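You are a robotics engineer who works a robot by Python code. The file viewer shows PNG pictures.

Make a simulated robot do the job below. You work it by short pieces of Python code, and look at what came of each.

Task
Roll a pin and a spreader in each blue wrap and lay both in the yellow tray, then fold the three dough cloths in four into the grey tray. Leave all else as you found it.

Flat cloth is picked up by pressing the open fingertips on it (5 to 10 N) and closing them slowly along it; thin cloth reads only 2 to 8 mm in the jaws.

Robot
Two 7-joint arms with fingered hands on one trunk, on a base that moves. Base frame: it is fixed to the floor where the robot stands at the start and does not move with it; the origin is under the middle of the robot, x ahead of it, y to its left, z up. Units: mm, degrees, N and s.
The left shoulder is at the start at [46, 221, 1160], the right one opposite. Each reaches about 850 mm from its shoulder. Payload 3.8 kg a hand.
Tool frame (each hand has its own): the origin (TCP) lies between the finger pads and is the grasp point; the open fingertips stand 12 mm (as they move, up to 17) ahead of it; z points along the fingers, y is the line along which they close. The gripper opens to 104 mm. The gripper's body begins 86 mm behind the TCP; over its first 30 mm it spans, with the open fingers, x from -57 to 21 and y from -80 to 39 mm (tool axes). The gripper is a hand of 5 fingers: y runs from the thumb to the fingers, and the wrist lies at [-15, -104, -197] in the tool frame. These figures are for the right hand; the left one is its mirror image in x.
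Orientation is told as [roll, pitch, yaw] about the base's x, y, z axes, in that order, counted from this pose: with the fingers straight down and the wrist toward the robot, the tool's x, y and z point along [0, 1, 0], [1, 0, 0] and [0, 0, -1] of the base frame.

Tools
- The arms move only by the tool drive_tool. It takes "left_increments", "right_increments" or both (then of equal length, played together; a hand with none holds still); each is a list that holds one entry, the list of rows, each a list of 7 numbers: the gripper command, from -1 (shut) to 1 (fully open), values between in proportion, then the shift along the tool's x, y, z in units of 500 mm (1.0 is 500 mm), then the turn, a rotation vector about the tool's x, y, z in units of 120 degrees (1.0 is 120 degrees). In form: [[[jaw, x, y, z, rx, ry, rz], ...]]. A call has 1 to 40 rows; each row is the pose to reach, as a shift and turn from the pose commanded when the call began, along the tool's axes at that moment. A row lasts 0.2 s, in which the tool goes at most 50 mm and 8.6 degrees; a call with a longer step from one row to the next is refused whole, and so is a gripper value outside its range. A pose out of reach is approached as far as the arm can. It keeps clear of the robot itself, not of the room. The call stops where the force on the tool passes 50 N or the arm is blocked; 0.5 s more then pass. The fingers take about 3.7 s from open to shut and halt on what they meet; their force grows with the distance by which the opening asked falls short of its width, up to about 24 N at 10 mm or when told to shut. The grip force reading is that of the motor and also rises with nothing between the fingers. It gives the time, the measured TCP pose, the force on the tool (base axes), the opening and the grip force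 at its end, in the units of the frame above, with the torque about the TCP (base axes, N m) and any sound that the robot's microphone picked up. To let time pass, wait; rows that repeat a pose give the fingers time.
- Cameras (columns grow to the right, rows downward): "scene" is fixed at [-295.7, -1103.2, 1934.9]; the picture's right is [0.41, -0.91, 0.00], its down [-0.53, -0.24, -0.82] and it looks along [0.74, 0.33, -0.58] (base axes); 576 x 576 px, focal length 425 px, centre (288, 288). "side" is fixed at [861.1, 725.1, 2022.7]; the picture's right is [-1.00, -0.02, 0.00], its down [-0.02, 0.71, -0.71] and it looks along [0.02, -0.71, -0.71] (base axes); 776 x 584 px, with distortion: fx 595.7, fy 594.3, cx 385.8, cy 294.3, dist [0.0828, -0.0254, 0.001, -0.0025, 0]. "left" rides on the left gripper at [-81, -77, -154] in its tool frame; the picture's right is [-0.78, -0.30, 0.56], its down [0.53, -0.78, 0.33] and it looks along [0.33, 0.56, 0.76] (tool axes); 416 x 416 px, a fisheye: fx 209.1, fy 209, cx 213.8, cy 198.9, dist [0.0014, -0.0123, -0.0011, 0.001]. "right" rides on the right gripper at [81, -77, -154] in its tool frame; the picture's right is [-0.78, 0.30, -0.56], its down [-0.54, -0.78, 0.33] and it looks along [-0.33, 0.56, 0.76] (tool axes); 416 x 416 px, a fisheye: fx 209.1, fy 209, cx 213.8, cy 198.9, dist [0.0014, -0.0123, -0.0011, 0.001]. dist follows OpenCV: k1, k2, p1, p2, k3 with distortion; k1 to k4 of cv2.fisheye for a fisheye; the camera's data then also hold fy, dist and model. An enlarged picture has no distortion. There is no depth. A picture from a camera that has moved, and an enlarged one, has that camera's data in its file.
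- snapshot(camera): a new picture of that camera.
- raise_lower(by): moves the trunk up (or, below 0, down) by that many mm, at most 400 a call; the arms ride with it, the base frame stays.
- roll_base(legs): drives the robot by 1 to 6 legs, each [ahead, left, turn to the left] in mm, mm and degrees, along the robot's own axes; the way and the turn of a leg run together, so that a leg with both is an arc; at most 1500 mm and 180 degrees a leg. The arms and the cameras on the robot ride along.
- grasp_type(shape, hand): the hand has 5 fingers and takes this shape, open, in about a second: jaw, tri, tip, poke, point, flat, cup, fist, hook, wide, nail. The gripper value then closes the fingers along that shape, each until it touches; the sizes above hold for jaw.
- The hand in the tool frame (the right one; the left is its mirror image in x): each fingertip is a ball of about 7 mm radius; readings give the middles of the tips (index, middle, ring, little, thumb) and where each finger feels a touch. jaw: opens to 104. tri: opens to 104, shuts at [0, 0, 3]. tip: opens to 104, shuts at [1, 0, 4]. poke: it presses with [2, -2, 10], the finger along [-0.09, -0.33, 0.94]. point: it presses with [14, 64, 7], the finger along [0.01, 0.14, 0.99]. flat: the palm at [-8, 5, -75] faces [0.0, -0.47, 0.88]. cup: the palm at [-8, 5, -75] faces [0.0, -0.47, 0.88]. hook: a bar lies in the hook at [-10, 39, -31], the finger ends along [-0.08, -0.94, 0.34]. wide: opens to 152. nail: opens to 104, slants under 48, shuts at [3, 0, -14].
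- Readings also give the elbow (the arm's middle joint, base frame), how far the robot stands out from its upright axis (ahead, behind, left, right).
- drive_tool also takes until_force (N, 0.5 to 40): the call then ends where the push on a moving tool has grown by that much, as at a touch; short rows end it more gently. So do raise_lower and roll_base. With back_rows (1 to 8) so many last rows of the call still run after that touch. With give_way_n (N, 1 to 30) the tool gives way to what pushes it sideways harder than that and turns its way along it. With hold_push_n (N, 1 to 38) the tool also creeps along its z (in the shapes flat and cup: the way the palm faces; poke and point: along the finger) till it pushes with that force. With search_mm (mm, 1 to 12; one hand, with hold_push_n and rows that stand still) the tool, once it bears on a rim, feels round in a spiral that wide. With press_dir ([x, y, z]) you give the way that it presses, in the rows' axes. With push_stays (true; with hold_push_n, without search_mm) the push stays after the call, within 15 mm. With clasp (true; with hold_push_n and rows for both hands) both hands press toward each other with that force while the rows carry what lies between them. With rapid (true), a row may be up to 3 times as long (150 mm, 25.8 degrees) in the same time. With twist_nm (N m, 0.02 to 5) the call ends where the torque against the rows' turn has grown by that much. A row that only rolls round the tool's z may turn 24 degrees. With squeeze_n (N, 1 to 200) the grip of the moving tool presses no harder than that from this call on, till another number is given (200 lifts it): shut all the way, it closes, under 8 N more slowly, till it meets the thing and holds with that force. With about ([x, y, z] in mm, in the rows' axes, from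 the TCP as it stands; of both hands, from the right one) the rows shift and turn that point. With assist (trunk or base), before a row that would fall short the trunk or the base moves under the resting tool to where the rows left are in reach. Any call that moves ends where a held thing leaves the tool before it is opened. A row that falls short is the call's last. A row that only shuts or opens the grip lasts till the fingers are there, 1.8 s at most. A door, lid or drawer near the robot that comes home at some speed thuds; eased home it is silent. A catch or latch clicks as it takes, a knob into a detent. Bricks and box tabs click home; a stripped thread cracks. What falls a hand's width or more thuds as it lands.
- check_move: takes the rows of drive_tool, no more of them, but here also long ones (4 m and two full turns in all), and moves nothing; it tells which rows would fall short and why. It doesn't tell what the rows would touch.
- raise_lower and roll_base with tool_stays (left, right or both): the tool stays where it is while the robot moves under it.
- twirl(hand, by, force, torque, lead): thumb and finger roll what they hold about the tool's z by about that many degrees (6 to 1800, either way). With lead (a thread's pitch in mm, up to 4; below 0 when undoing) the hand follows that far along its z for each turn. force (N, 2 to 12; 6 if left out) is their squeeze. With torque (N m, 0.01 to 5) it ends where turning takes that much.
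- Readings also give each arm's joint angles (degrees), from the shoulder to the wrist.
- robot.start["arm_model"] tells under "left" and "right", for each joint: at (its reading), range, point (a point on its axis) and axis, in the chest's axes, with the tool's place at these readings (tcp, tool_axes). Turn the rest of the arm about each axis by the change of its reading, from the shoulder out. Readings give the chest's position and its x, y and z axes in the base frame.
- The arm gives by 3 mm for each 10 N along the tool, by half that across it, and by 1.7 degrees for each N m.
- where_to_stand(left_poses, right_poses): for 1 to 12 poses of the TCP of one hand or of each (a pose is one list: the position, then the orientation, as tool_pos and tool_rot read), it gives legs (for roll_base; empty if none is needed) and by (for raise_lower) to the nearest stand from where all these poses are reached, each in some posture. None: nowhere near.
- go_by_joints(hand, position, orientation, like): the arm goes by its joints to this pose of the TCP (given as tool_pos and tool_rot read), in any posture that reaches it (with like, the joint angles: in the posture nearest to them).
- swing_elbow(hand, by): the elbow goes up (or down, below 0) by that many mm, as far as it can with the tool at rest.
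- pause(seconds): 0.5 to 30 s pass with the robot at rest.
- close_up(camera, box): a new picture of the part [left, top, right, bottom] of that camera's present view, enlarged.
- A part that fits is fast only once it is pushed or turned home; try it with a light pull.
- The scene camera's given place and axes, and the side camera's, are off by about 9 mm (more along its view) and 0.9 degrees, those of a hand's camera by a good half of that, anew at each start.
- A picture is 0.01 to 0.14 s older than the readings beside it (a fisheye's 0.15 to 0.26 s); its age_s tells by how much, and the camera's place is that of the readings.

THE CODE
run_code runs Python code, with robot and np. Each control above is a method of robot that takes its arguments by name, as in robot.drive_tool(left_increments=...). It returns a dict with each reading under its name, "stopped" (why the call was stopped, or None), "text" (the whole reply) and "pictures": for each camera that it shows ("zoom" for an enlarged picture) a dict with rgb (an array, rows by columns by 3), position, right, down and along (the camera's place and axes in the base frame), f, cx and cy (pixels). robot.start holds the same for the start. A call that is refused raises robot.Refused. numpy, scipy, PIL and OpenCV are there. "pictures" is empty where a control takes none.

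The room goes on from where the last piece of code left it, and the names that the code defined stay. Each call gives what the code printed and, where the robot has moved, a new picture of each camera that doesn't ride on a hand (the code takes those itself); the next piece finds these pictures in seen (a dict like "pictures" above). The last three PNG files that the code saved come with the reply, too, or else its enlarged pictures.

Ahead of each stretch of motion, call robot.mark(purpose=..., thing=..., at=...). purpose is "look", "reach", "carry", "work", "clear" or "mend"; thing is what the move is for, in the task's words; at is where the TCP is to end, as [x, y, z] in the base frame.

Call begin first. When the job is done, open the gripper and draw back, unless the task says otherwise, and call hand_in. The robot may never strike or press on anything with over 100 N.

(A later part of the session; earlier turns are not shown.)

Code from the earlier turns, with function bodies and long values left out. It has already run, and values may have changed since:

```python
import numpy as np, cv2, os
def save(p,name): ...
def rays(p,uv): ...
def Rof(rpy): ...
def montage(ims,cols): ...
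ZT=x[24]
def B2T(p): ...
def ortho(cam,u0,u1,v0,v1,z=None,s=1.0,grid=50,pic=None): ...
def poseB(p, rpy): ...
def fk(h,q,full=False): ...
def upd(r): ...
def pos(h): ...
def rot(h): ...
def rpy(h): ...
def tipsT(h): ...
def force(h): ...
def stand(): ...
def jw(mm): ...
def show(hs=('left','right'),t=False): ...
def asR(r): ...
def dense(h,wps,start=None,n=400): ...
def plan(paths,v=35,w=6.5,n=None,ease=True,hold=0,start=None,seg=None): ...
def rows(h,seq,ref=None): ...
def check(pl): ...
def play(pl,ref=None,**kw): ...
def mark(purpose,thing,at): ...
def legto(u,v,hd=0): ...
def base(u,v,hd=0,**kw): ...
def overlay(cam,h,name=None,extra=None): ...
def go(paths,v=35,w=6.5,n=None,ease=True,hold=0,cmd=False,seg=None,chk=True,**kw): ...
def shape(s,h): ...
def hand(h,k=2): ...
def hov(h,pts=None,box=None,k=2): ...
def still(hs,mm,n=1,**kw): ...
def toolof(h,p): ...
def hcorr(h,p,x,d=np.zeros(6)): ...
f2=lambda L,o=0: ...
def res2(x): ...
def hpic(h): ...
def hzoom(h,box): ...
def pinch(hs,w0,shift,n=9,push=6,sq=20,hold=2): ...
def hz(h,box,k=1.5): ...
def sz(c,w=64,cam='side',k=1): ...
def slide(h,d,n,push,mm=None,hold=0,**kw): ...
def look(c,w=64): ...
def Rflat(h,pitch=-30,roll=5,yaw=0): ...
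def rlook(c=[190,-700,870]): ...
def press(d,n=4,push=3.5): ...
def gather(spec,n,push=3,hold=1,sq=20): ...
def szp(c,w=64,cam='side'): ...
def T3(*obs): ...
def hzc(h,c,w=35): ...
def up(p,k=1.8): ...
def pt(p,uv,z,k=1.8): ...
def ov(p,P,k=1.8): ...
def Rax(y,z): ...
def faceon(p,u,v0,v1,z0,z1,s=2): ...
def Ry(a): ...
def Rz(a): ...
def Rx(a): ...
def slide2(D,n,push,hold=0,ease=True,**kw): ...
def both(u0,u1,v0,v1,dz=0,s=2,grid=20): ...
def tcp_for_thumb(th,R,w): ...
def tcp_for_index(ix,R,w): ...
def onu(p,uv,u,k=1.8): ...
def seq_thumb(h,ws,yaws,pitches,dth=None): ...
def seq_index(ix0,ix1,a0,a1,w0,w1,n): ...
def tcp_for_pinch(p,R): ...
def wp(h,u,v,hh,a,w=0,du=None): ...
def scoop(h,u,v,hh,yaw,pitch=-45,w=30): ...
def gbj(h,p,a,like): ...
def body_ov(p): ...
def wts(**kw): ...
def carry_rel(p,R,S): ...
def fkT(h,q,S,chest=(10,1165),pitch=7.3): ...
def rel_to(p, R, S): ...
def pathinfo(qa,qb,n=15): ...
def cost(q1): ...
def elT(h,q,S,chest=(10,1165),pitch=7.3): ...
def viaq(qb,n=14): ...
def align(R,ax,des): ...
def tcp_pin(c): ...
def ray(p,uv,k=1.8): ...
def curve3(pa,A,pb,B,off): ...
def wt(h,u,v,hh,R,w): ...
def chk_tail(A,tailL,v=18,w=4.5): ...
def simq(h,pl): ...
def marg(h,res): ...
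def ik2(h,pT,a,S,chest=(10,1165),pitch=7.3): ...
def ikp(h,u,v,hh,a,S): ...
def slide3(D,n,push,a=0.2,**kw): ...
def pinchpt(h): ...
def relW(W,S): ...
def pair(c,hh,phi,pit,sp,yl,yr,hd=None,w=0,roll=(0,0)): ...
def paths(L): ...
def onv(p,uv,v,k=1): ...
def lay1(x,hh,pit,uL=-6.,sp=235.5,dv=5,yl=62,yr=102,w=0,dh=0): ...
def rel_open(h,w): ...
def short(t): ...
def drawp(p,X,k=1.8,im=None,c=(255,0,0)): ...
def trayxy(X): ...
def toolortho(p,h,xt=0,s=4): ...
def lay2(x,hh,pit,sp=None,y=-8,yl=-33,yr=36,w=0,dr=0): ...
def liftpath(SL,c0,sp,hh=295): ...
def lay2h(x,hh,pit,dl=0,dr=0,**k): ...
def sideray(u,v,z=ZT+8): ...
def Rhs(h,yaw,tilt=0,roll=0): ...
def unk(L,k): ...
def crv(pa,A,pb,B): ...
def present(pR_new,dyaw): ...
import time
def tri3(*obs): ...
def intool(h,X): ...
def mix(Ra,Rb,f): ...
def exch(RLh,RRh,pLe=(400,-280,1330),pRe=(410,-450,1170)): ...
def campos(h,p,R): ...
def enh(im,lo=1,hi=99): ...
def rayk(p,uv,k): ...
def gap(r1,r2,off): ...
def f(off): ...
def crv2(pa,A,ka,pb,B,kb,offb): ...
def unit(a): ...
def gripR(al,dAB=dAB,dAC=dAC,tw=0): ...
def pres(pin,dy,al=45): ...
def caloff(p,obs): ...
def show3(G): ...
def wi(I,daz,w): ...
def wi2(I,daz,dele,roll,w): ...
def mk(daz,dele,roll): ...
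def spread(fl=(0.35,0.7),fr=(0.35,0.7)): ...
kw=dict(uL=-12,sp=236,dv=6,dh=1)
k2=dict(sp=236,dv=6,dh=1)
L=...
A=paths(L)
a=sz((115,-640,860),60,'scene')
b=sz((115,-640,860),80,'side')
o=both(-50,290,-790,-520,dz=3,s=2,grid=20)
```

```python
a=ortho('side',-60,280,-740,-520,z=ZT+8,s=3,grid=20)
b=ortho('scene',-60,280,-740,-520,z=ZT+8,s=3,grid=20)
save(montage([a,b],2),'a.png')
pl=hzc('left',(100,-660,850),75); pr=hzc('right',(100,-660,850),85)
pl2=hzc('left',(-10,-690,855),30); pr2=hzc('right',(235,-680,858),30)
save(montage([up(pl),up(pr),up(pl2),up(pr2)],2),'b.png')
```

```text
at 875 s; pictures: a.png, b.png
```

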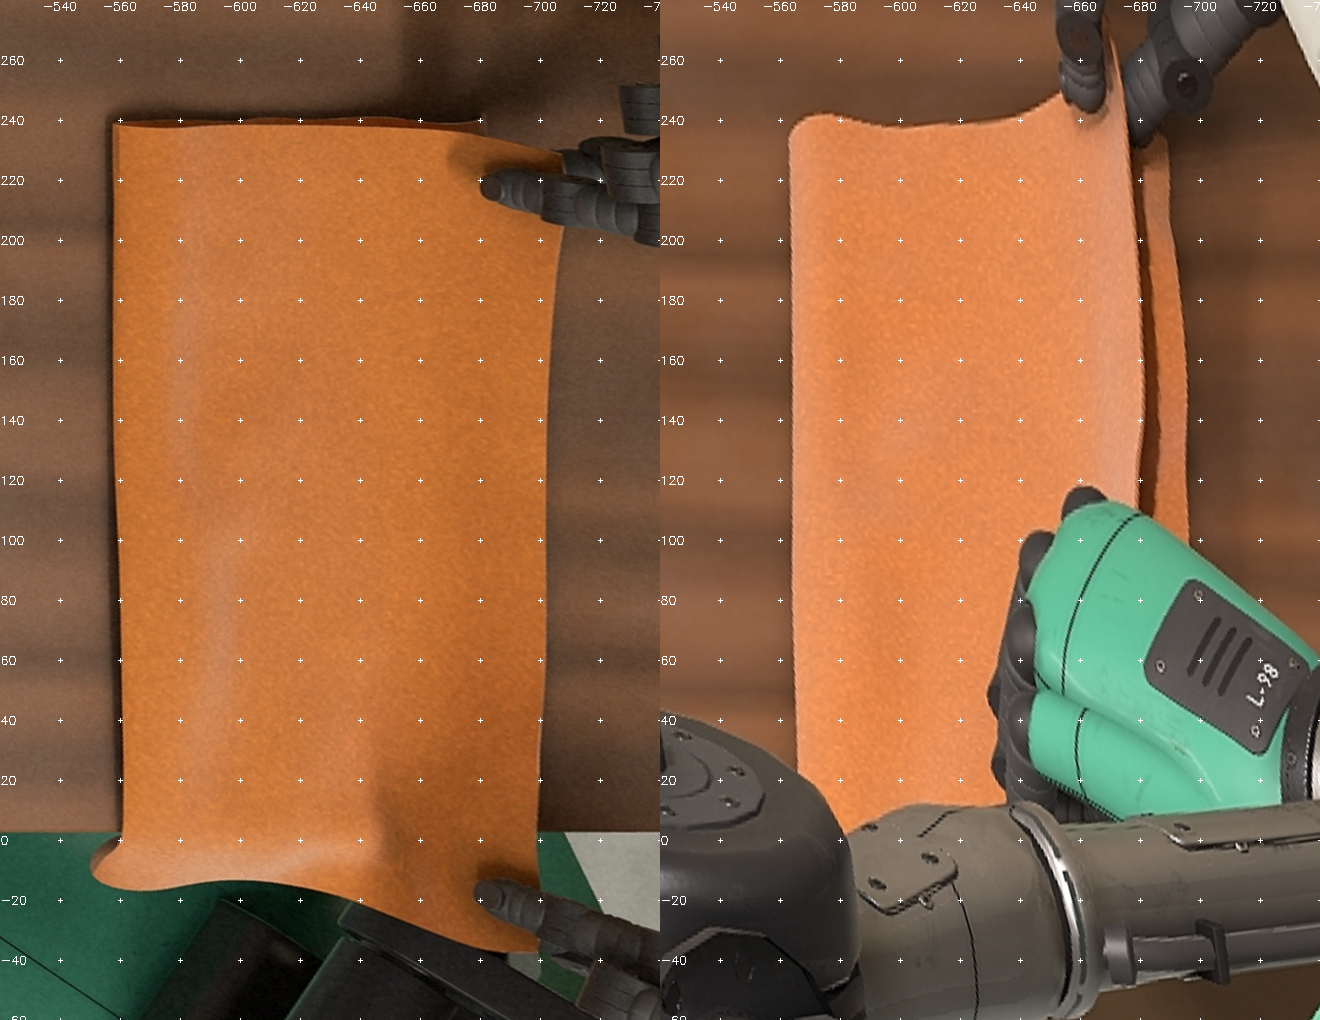

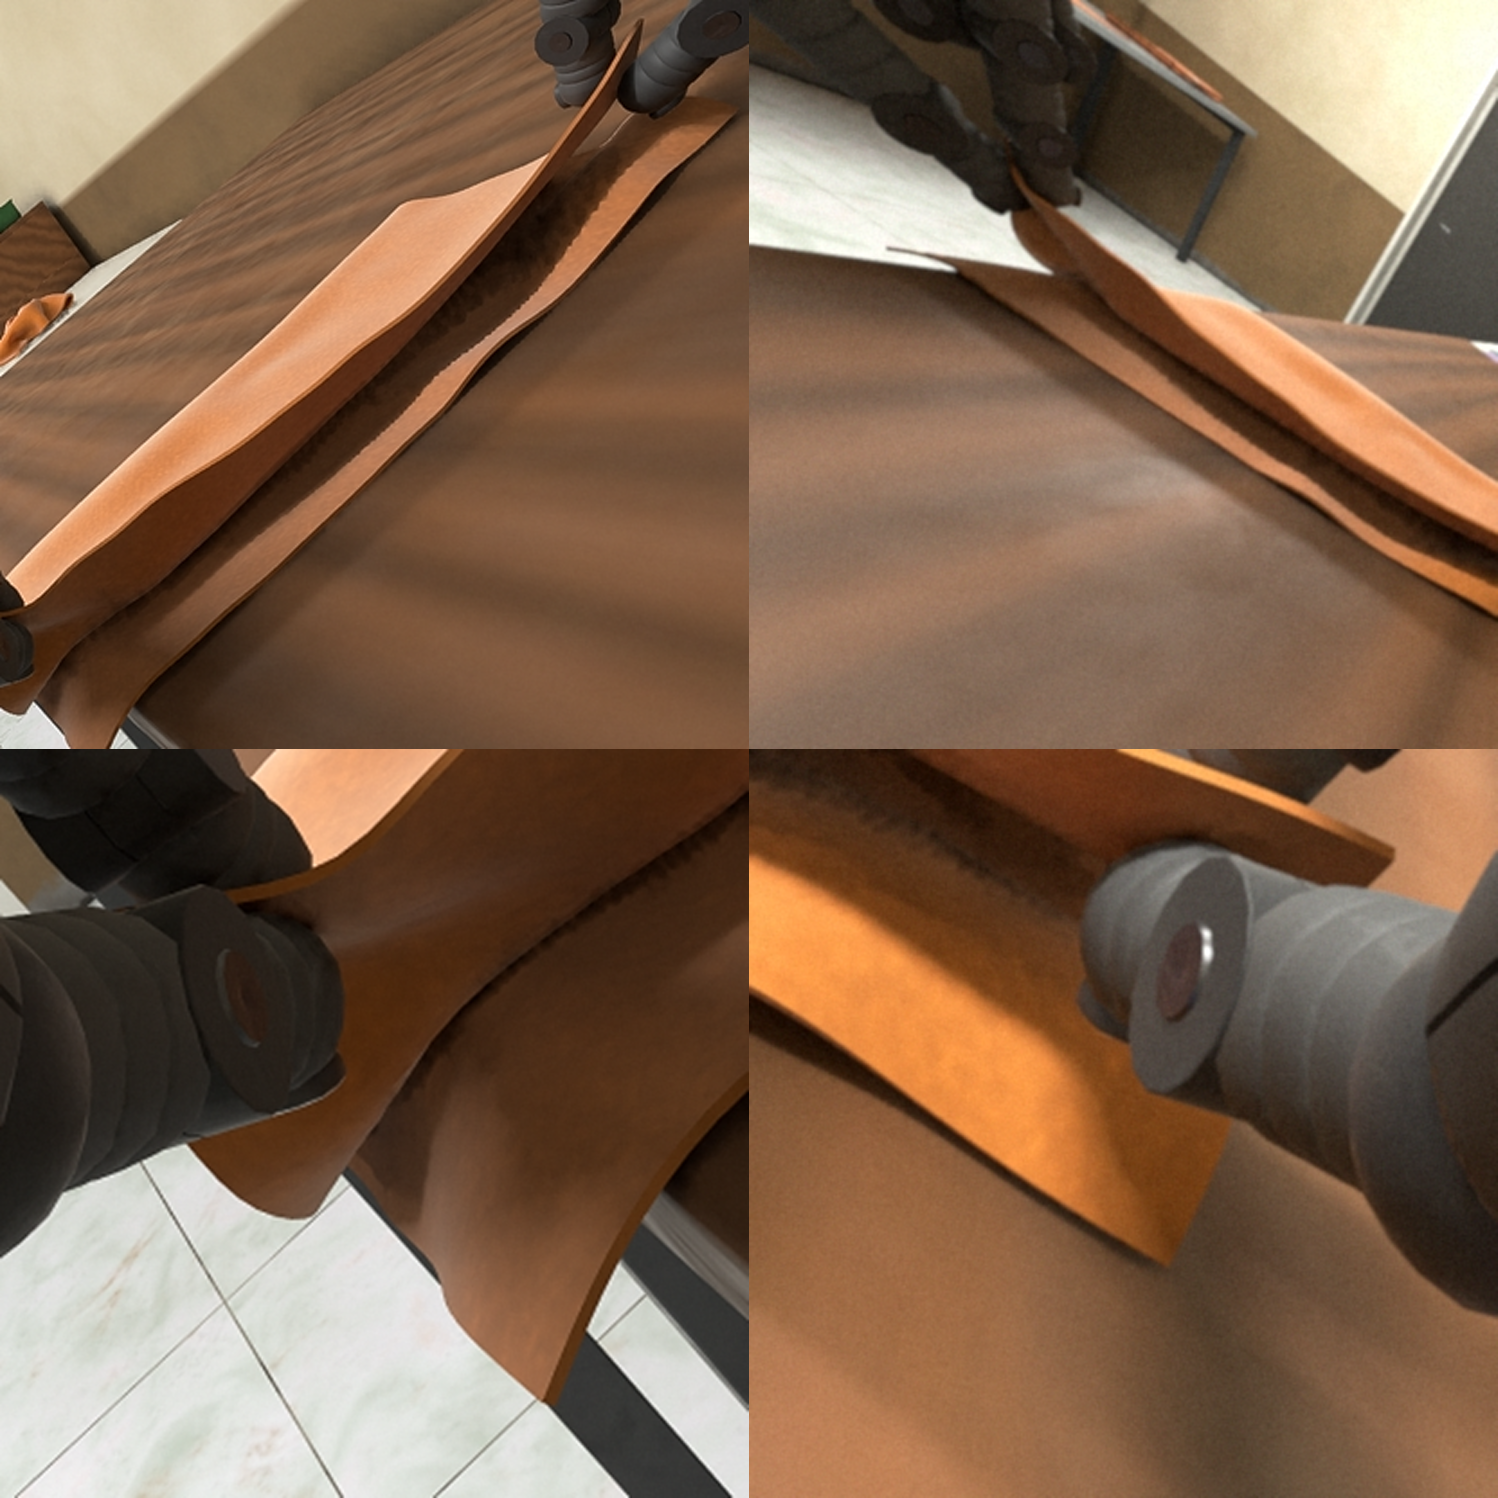

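```python
L=[lay1(-42,19,-42,uL=-5,**k2)]
A=paths(L); print(short(check(plan(A))))
mark('work','orange dough cloth: first fold',L[-1]['left'][0])
go(A,v=8); show()
oL=rel_open('left',16); oR=rel_open('right',16)
A={'left':[oL,(oL[0]+[-8,-20,1],oL[1],16),(oL[0]+[-22,-45,22],oL[1],18)],'right':[oR,(oR[0]+[4,-20,2],oR[1],16),(oR[0]+[4,-45,24],oR[1],18)]}
print(short(check(plan(A))))
mark('clear','orange dough cloth',A['left'][-1][0])
go({h:A[h][:1] for h in A},n=3,ease=False,hold=1)
go({h:A[h][1:] for h in A},v=12); show()
time.sleep(1.0)
a=ortho('side',-60,280,-740,-520,z=ZT+6,s=3,grid=20)
b=ortho('scene',-60,280,-740,-520,z=ZT+6,s=3,grid=20)
save(montage([a,b],2),'a.png')
save(montage([up(hpic('left')),up(hpic('right'))],2),'b.png')
```

```text
['ok']
t 876.3 stopped None stand [ -351.2 -1045.1    56. ]
  left [  -5.9 -683.3  865.2] [ -0.2 -42.   61.9] F [ 0.5 -0.7 -1.4] w 0.0 gf 4.9 elb [-335. -660. 1086.] q [85, 2, -117, 99, 1, -103, 119]
  right [ 230.9 -677.   871.1] [  0.  -41.8 102.2] F [-0.1  0.6 -0.2] w 0.7 gf 4.8 elb [   78. -1129.   967.] q [32, 40, -14, 69, 116, -50, -80]
   left joints allow a turn about the tool's z of: [120.0, -30.0] | right joints allow a turn about the tool's z of: [30.0, -60.0] | stops so far: 2, the hardest at 69 N
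['ok']
t 879.3 stopped None stand [ -351.2 -1045.1    56. ]
  left [ -25.  -723.7  893.1] [ -0.4 -42.1  62. ] F [ 0.4 -0.5 -0.9] w 17.8 gf 0.2 elb [-331. -663. 1090.] q [85, 0, -115, 107, 2, -112, 117]
  right [ 234.  -715.9  900.6] [  0.  -41.7 102.2] F [ 0.1  0.3 -0.3] w 17.6 gf 0.1 elb [   81. -1170.   977.] q [26, 46, -9, 78, 118, -50, -75]
   left joints allow a turn about the tool's z of: [130.0, -40.0] | right joints allow a turn about the tool's z of: [30.0, -110.0] | stops so far: 2, the hardest at 69 N
at 879 s; pictures: scene, side, a.png, b.png
```

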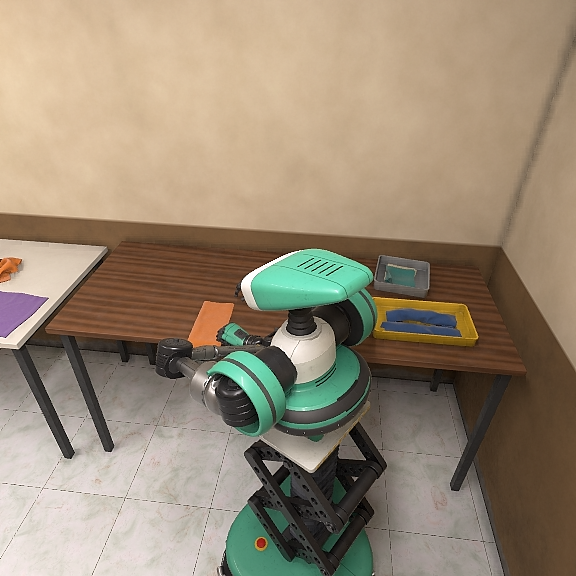

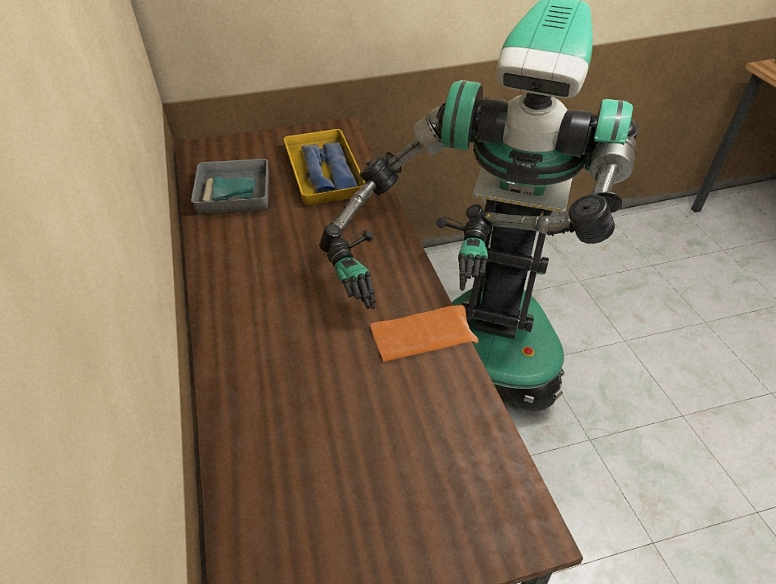

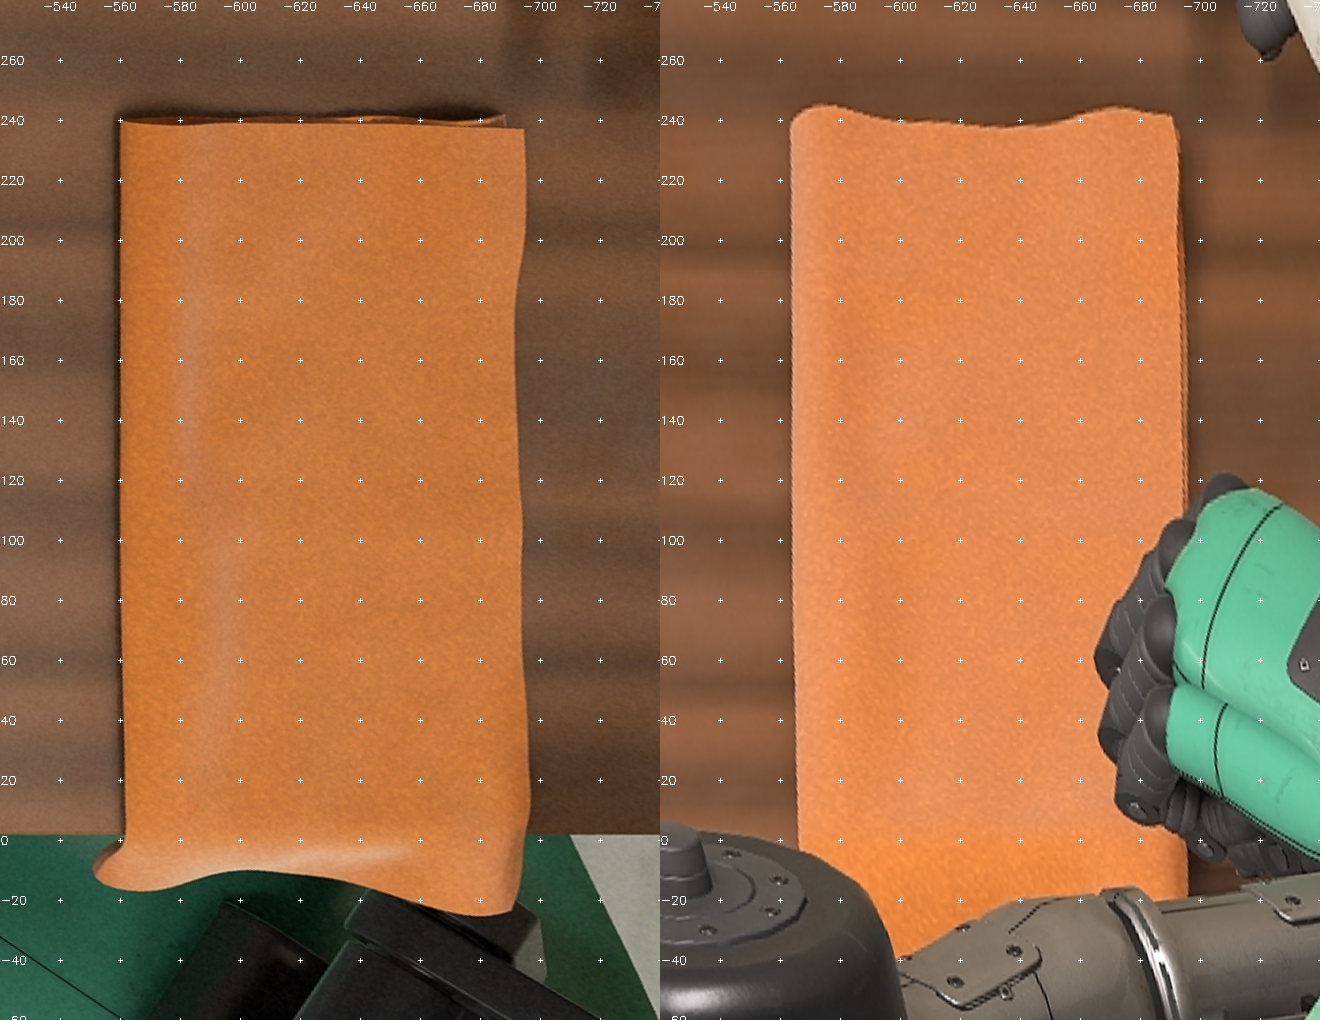

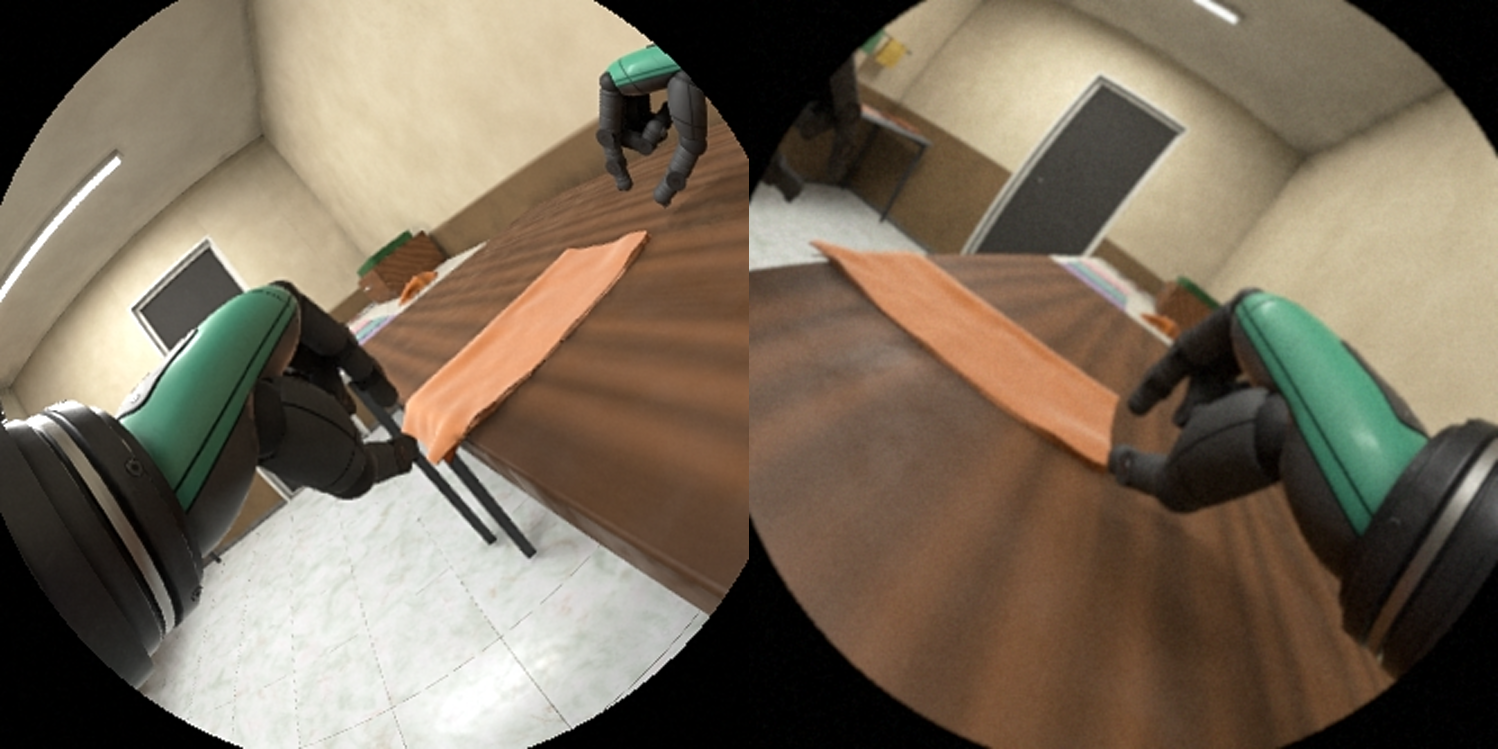

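```python
S2=(-455,-628,0.3)
R0L=Rof((0,-45,-36)); R0R=Rof((0,-45,36))
tl=wt('left',-52,-566,28,R0L,36); tr=wt('right',-45,-690,28,R0R,36)
eL=(*carry_rel(tl[0],tl[1],S2),36); eR=(*carry_rel(tr[0],tr[1],S2),36)
print(eL[0],eR[0])
A={'left':[(pos('left')+[-70,15,12],Rof((0,-43,45)),26),eL],'right':[(pos('right')+[-170,-30,14],Rof((0,-43,97)),26),eR]}
print(short(check(plan(A,v=36))))
print(legto(*S2))
# sweep of the hands while the base drives (linear in the leg)
s0=stand(); leg=legto(*S2)
def arcpose(f):
    th=np.radians(leg[2]); N=200; p=np.array(s0[:2],float); a=np.radians(s0[2])
    # chord-consistent arc
    d=np.array(leg[:2]); M=lambda t:np.array([[np.cos(t),-np.sin(t)],[np.sin(t),np.cos(t)]])
    return np.r_[p+M(a)@d*f, s0[2]+leg[2]*f]
for f in np.linspace(0,1,7):
    S=arcpose(f); out=[]
    for t in (tl,tr):
        q=np.r_[S[:2],0]+Rz(S[2]-S2[2])@(t[0]-np.r_[S2[:2],0]); out.append(q.round(0))
    print(S.round(0),out)
```

```text
[-160.93 -671.86  890.8 ] [ -69.62 -725.58  895.8 ]
['ok']
[109.67104012610274, 433.5860275112904, -55.74000000000001]
[ -351. -1045.    56.] [array([-161., -672.,  891.]), array([ -70., -726.,  896.])]
[-401. -990.   47.] [array([-153., -652.,  891.]), array([ -71., -720.,  896.])]
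[-451. -934.   37.] [array([-151., -641.,  891.]), array([ -82., -721.,  896.])]
[-500. -879.   28.] [array([-158., -638.,  891.]), array([-102., -728.,  896.])]
[-550. -823.   19.] [array([-173., -640.,  891.]), array([-133., -738.,  896.])]
[-600. -767.   10.] [array([-198., -648.,  891.]), array([-174., -751.,  896.])]
[-650. -712.    0.] [array([-234., -659.,  891.]), array([-227., -765.,  896.])]
at 879 s; pictures: scene, side
```

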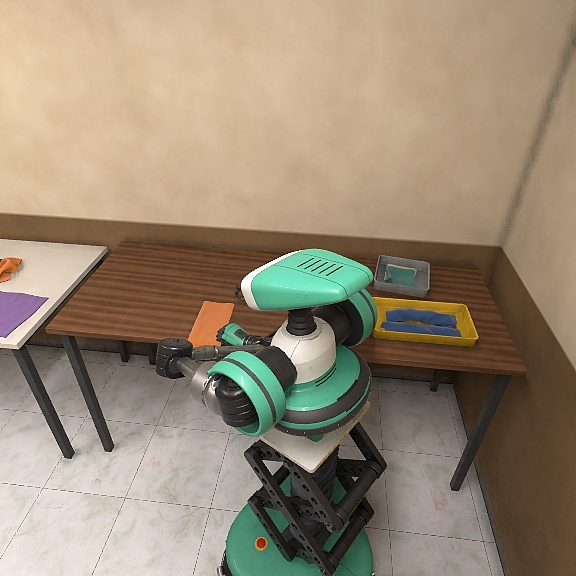

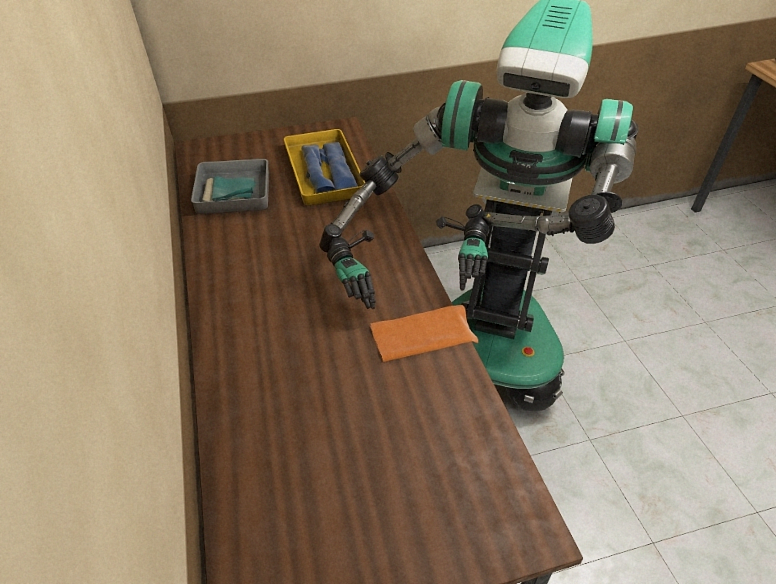

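```python
def arcpose(f,s0,leg):
    p=np.array(s0[:2],float); N=100
    for i in range(N):
        a=np.radians(s0[2]+leg[2]*f*(i+.5)/N); p=p+np.array([[np.cos(a),-np.sin(a)],[np.sin(a),np.cos(a)]])@np.array(leg[:2])*f/N
    return np.r_[p,s0[2]+leg[2]*f]
for f in np.linspace(0,1,7):
    S=arcpose(f,s0,leg); print(S.round(0),[(np.r_[S[:2],0]+Rz(S[2]-S2[2])@(t[0]-np.r_[S2[:2],0])).round(0) for t in (tl,tr)])
mark('reach','orange dough cloth: folded short edge',tl[0])
go(A,v=36)
base(*S2); show(t=True)
pL=hzc('left',(-10,-640,840),90); pR=hzc('right',(-10,-620,840),90)
b=sz((0,-630,845),50,'side')
save(montage([up(pL),up(pR),b],2),'a.png')
```

```text
[ -351. -1045.    56.] [array([-161., -672.,  891.]), array([ -70., -726.,  896.])]
[-396. -986.   47.] [array([-148., -648.,  891.]), array([ -67., -716.,  896.])]
[-431. -920.   37.] [array([-132., -627.,  891.]), array([ -62., -707.,  896.])]
[-455. -849.   28.] [array([-112., -608.,  891.]), array([ -57., -699.,  896.])]
[-467. -776.   19.] [array([ -90., -593.,  891.]), array([ -50., -691.,  896.])]
[-467. -701.   10.] [array([ -65., -582.,  891.]), array([ -41., -685.,  896.])]
[-455. -628.    0.] [array([ -39., -575.,  891.]), array([ -32., -681.,  896.])]
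t 885.2 stopped None stand [-455.1 -629.3    0.2]
  left [ -38.1 -574.3  890.4] [  0.3 -44.8 -35.9] F [-0.9 -0.8 -1.8] w 36.1 gf 0.0 elb [-250. -163. 1131.] q [93, 60, -132, 135, -51, -51, 120]
    tips [[-21.2, -586.5, 905.2], [-61.5, -547.2, 921.7], [-59.2, -528.5, 925.7], [-56.2, -515.8, 929.0], [-50.7, -565.6, 869.9]]
  right [ -31.4 -680.2  896.3] [  0.3 -45.1  35.6] F [0.1 0.4 0. ] w 34.8 gf 0.2 elb [ -352. -1101.  1023.] q [22, 64, -57, 135, 138, 29, -90]
    tips [[-14.8, -668.0, 911.3], [-55.0, -707.9, 927.2], [-52.7, -726.4, 930.4], [-50.6, -739.1, 933.2], [-44.3, -690.0, 876.4]]
   stops so far: 2, the hardest at 69 N
at 885 s; pictures: scene, side, a.png
```

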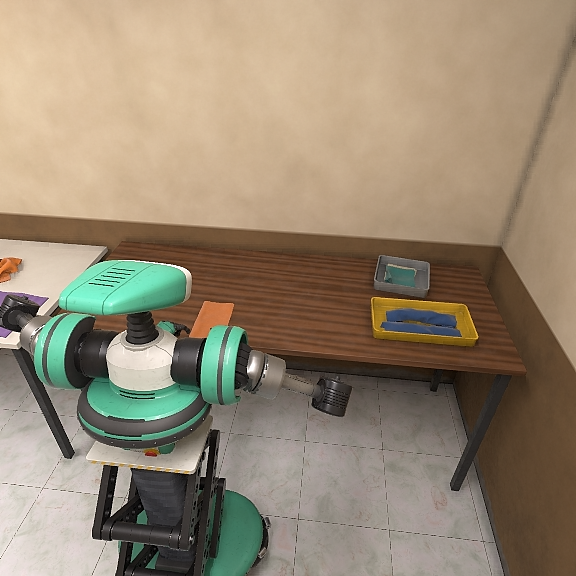

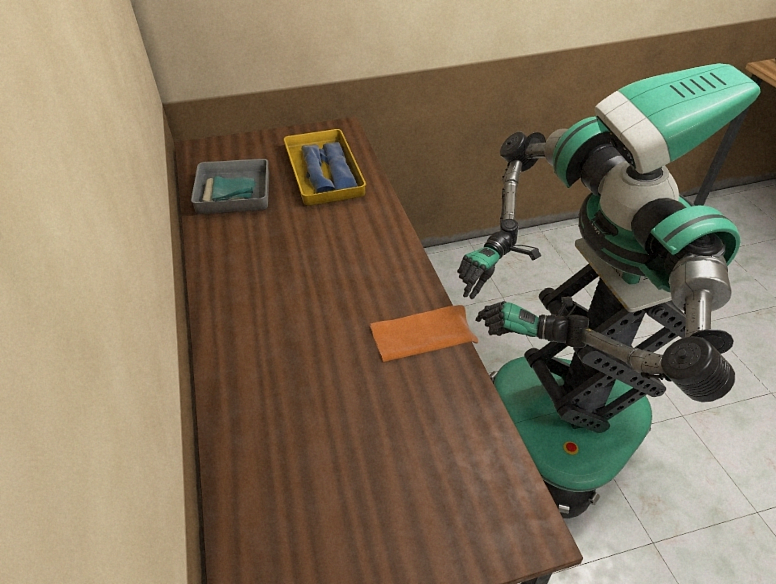

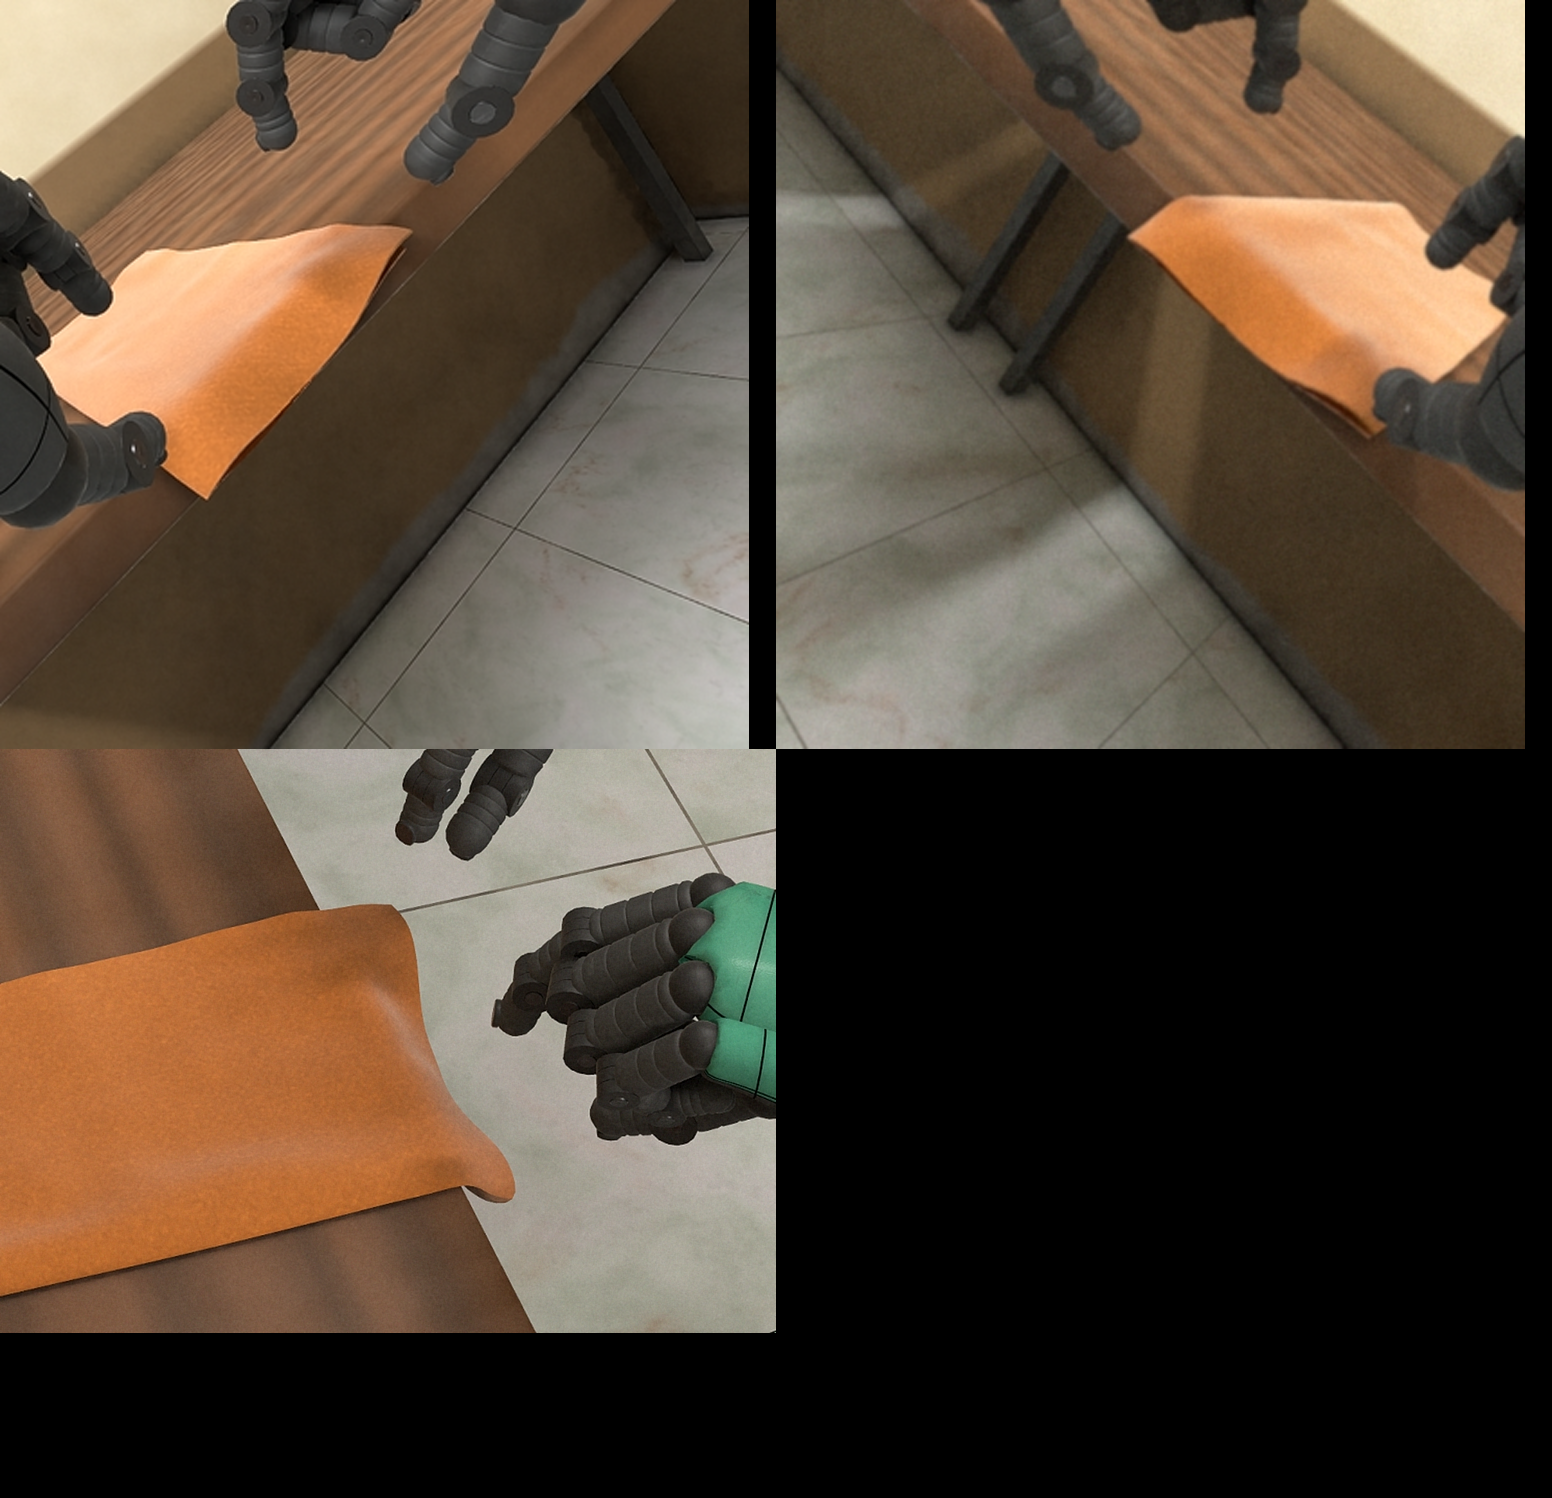

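```python
def rayT(p,uv,k=1.8):
    d=rays(p,(np.array(uv,float)+.5)/k-.5)[0]; o=B2T(p['position']); d=B2T(p['position']+d)-o; return o,d/np.linalg.norm(d)
def tri2(uvL,uvR,oL=np.array([-3,-5,1.3]),oR=np.array([5,8,6.3])):
    o1,d1=rayT(pL,uvL); o2,d2=rayT(pR,uvR); o1=o1-oL; o2=o2-oR
    t=np.linalg.lstsq(np.c_[d1,-d2],o2-o1,rcond=None)[0]; a=o1+d1*t[0]; b=o2+d2*t[1]
    return ((a+b)/2-[0,0,ZT]).round(1),round(float(np.linalg.norm(a-b)),1),'Ltold',(a+oL-[0,0,843]).round(1),'Rtold',(b+oR-[0,0,848]).round(1)
print('crease',tri2((207,498),(353,236)))
print('top corner',tri2((411,230),(607,432)))
print('low corner',tri2((405,250),(592,438)))
print('mid edge',tri2((320,370),(450,330)))
for u in(-10,-15,-20,-25):
    print(u,'L crease',onu(pL,(207,498),u-3)-[0,0,843],'R crease',onu(pR,(353,236),u+5)-[0,0,848],'| R low',onu(pR,(592,438),u+5)-[0,0,848],'L low',onu(pL,(405,250),u-3)-[0,0,843],'Ltop',onu(pL,(411,230),u-3)-[0,0,843])
# table edge check
print('edge L',onu(pL,(62,402),-3),onu(pL,(440,190),-3),'edge R',onu(pR,(400,198),5),onu(pR,(700,350),5))
qL=hzc('left',(-15,-565,835),35); qR=hzc('right',(-10,-686,842),35)
qL2=hzc('left',(-15,-690,838),25); qR2=hzc('right',(-10,-560,838),25)
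save(montage([up(qL),up(qR),up(qL2),up(qR2)],2),'a.png')
```

```text
crease (array([ -18.3, -569. ,  -19.4]), 1.0, 'Ltold', array([ -21., -574.,  -19.]), 'Rtold', array([ -13.5, -561. ,  -19.8]))
top corner (array([ -17.6, -697.9,   -2.5]), 1.1, 'Ltold', array([ -20.8, -702.9,   -3. ]), 'Rtold', array([ -12.3, -689.9,   -2.1]))
low corner (array([ -12.6, -694.6,  -10.2]), 0.3, 'Ltold', array([ -15.5, -699.6,  -10.1]), 'Rtold', array([  -7.6, -686.7,  -10.3]))
mid edge (array([ -21.4, -629.7,  -15. ]), 1.3, 'Ltold', array([ -24.1, -634.7,  -14.5]), 'Rtold', array([ -16.7, -621.7,  -15.5]))
-10 L crease [ -13. -575.  -24.] R crease [  -5. -555.  -25.] | R low [  -5. -686.  -12.] L low [ -13. -702.  -11.] Ltop [ -13. -709.   -7.]
-15 L crease [ -18. -574.  -21.] R crease [ -10. -558.  -22.] | R low [ -10. -687.   -9.] L low [ -18. -698.   -9.] Ltop [ -18. -705.   -5.]
-20 L crease [ -23. -574.  -18.] R crease [ -15. -562.  -19.] | R low [ -15. -688.   -6.] L low [ -23. -694.   -6.] Ltop [ -23. -701.   -2.]
-25 L crease [ -28. -573.  -15.] R crease [ -20. -566.  -16.] | R low [ -20. -688.   -3.] L low [ -28. -690.   -3.] Ltop [ -28. -697.    1.]
edge L [  -3. -558.  878.] [  -3. -741.  834.] edge R [   5. -556.  845.] [   5. -696.  885.]
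at 885 s; pictures: a.png
```

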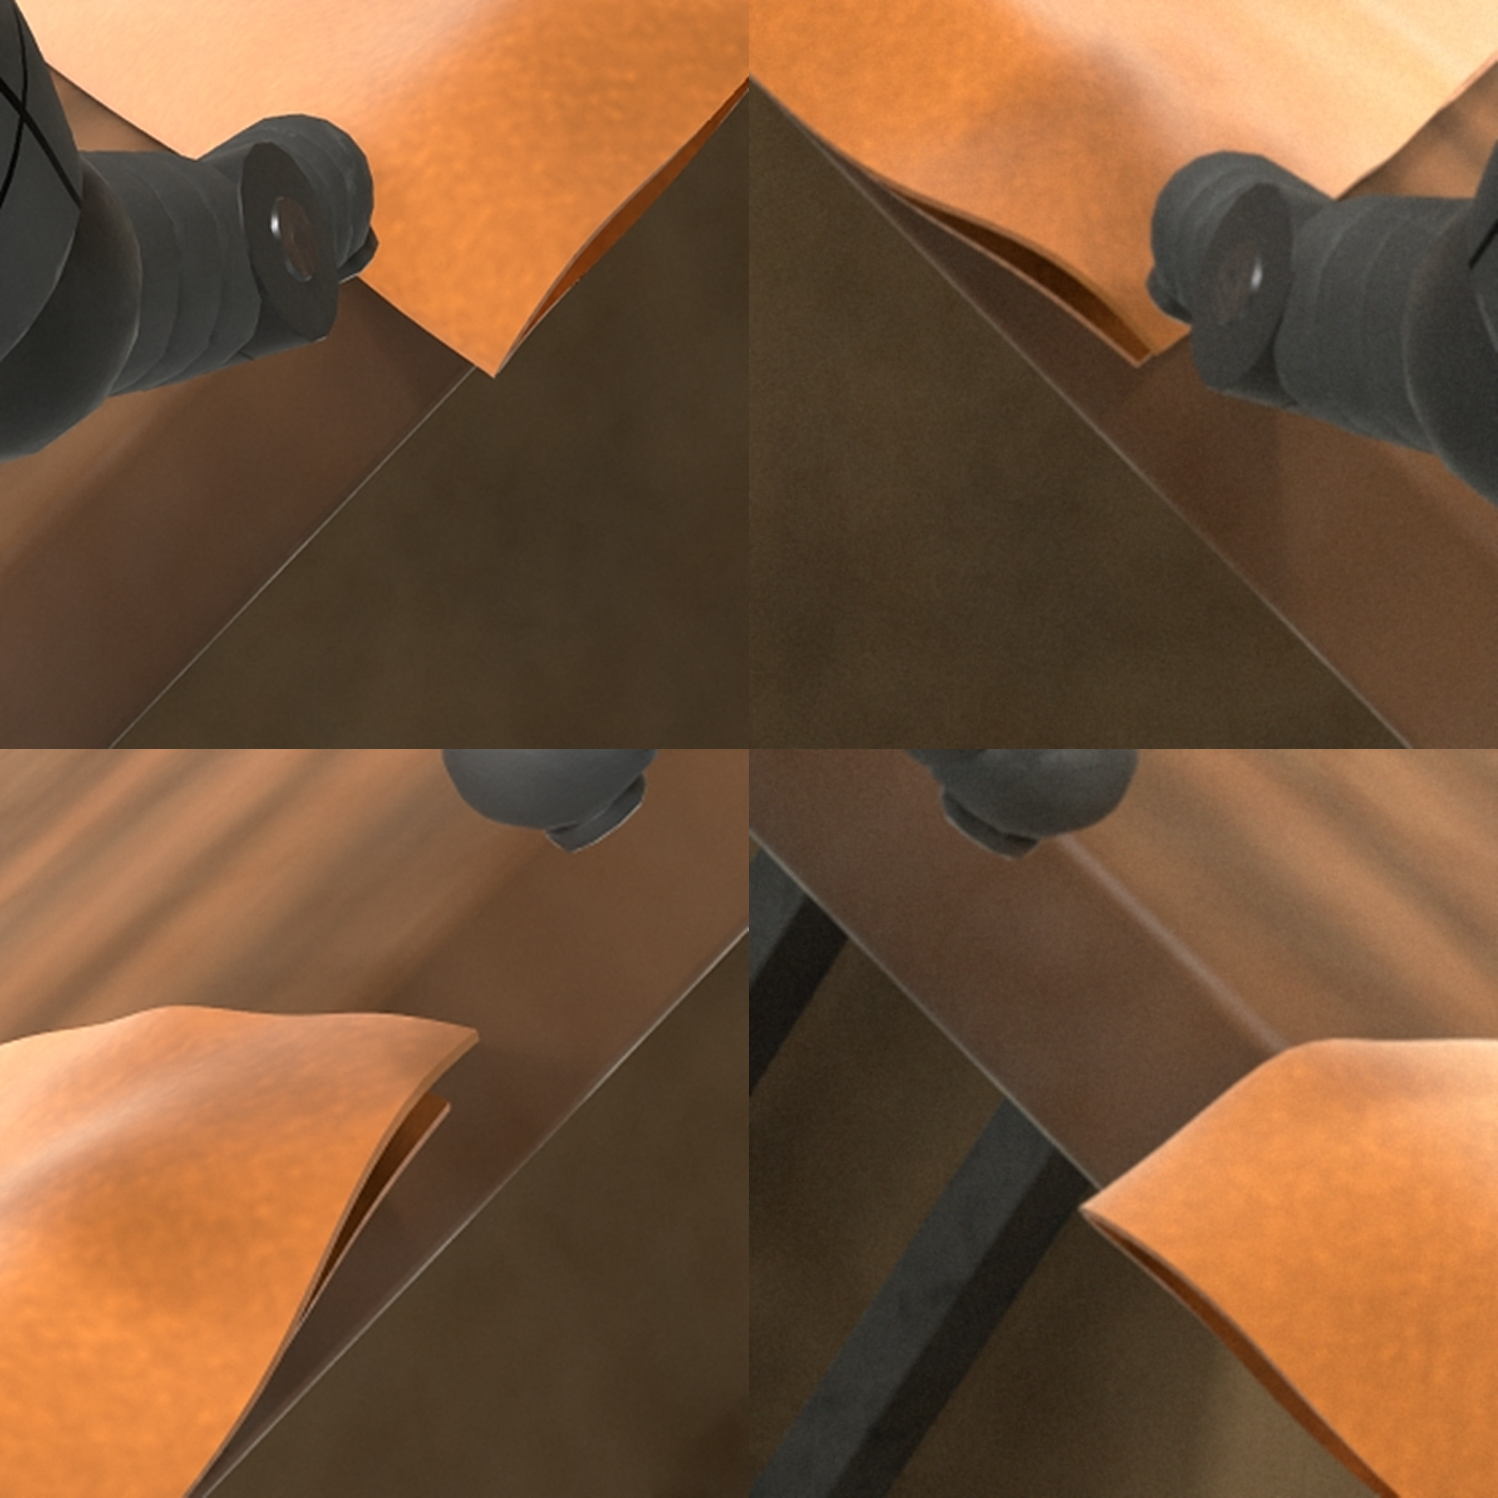

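```python
print('L tip',tri2((146,436),(342,128)),'\nL disc',tri2((135,447),(287,88)))
print('R tip',tri2((428,160),(620,392)),'\nR disc',tri2((485,110),(632,408)))
for pit in(-45,-52,-56):
    RL=Rof((0,pit,-36)); RR=Rof((0,pit,36))
    A={'left':[wt('left',-48,-574,4,RL,44),wt('left',-42,-578,-30,RL,54),wt('left',-15,-583,-31,RL,54)],'right':[wt('right',-40,-680,4,RR,40),wt('right',-34,-677,-22,RR,46),wt('right',-6,-673,-23,RR,46)]}
    print(pit,short(check(plan(A,v=12))))
```

```text
L tip (array([ -46.8, -561.8,   24.6]), 1.6, 'Ltold', array([ -49.5, -566.8,   25.3]), 'Rtold', array([ -42.1, -553.9,   23.9])) 
L disc (array([ -67.9, -555. ,   32.6]), 4.1, 'Ltold', array([ -70. , -559.9,   34.5]), 'Rtold', array([ -63.7, -547.1,   30.7]))
R tip (array([ -46. , -696.6,   25.2]), 0.4, 'Ltold', array([ -48.9, -701.6,   25.4]), 'Rtold', array([ -41.1, -688.6,   25. ])) 
R disc (array([ -67.8, -704.2,   34. ]), 0.3, 'Ltold', array([ -70.9, -709.2,   33.9]), 'Rtold', array([ -62.7, -696.2,   34.2]))
-45 ['ok']
-52 ['ok']
-56 ['ok']
at 885 s; pictures: scene, side
```

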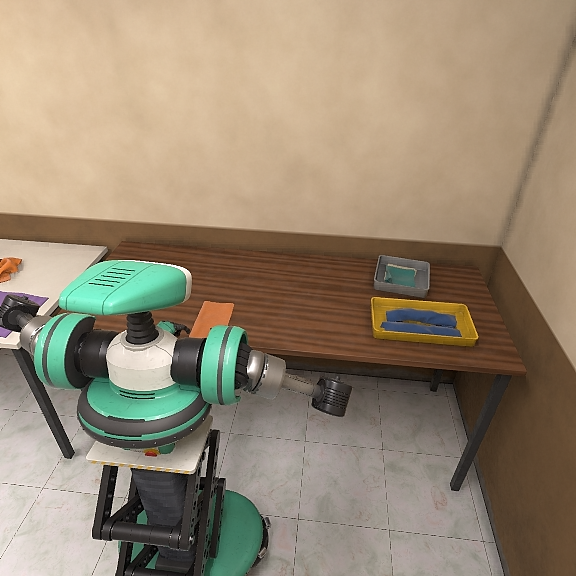

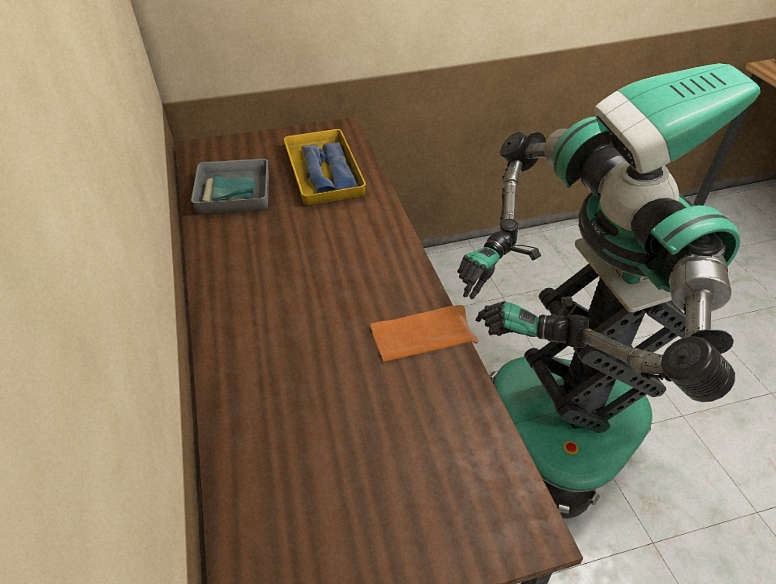

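```python
RL=Rof((0,-50,-36)); RR=Rof((0,-46,36))
A={'left':[wt('left',-47,-573,2,Rof((0,-48,-36)),44),wt('left',-41,-578,-30,RL,54),wt('left',-15,-584,-31,RL,54)],'right':[wt('right',-40,-682,4,RR,40),wt('right',-33,-677,-23,RR,47),wt('right',-6,-673,-24,RR,47)]}
print(short(check(plan(A,v=12))))
mark('reach','orange dough cloth: folded short edge',A['left'][-1][0])
go(A,v=11); show(t=True)
qL=hzc('left',(-15,-580,825),45); qR=hzc('right',(-10,-680,835),45)
qL2=hzc('left',(-15,-685,838),30); qR2=hzc('right',(-10,-570,830),30)
save(montage([up(qL),up(qR),up(qL2),up(qR2)],2),'a.png')
```

```text
['ok']
t 887.5 stopped None stand [-455.1 -629.7    0.2]
  left [   0.5 -595.6  840.2] [ -0.  -49.7 -36. ] F [-0.7 -1.  -1.4] w 52.8 gf 0.0 elb [-227. -194. 1078.] q [77, 52, -122, 119, -63, -52, 129]
    tips [[20.4, -610.6, 864.5], [-24.8, -566.8, 868.3], [-22.7, -548.0, 871.6], [-19.8, -535.1, 874.3], [-14.7, -583.3, 812.7]]
  right [   9.5 -662.7  847.6] [ -0.3 -45.9  36. ] F [ 0.1  0.3 -0.1] w 45.3 gf 0.0 elb [ -336. -1067.   978.] q [23, 53, -58, 121, 130, 23, -87]
    tips [[29.5, -649.5, 866.3], [-14.6, -690.4, 878.1], [-12.4, -708.9, 881.2], [-10.3, -721.7, 884.1], [-5.9, -674.3, 822.7]]
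   left joints allow a turn about the tool's z of: [100.0, -190.0] | right joints allow a turn about the tool's z of: [140.0, -290.0] | stops so far: 2, the hardest at 69 N
at 888 s; pictures: scene, side, a.png
```

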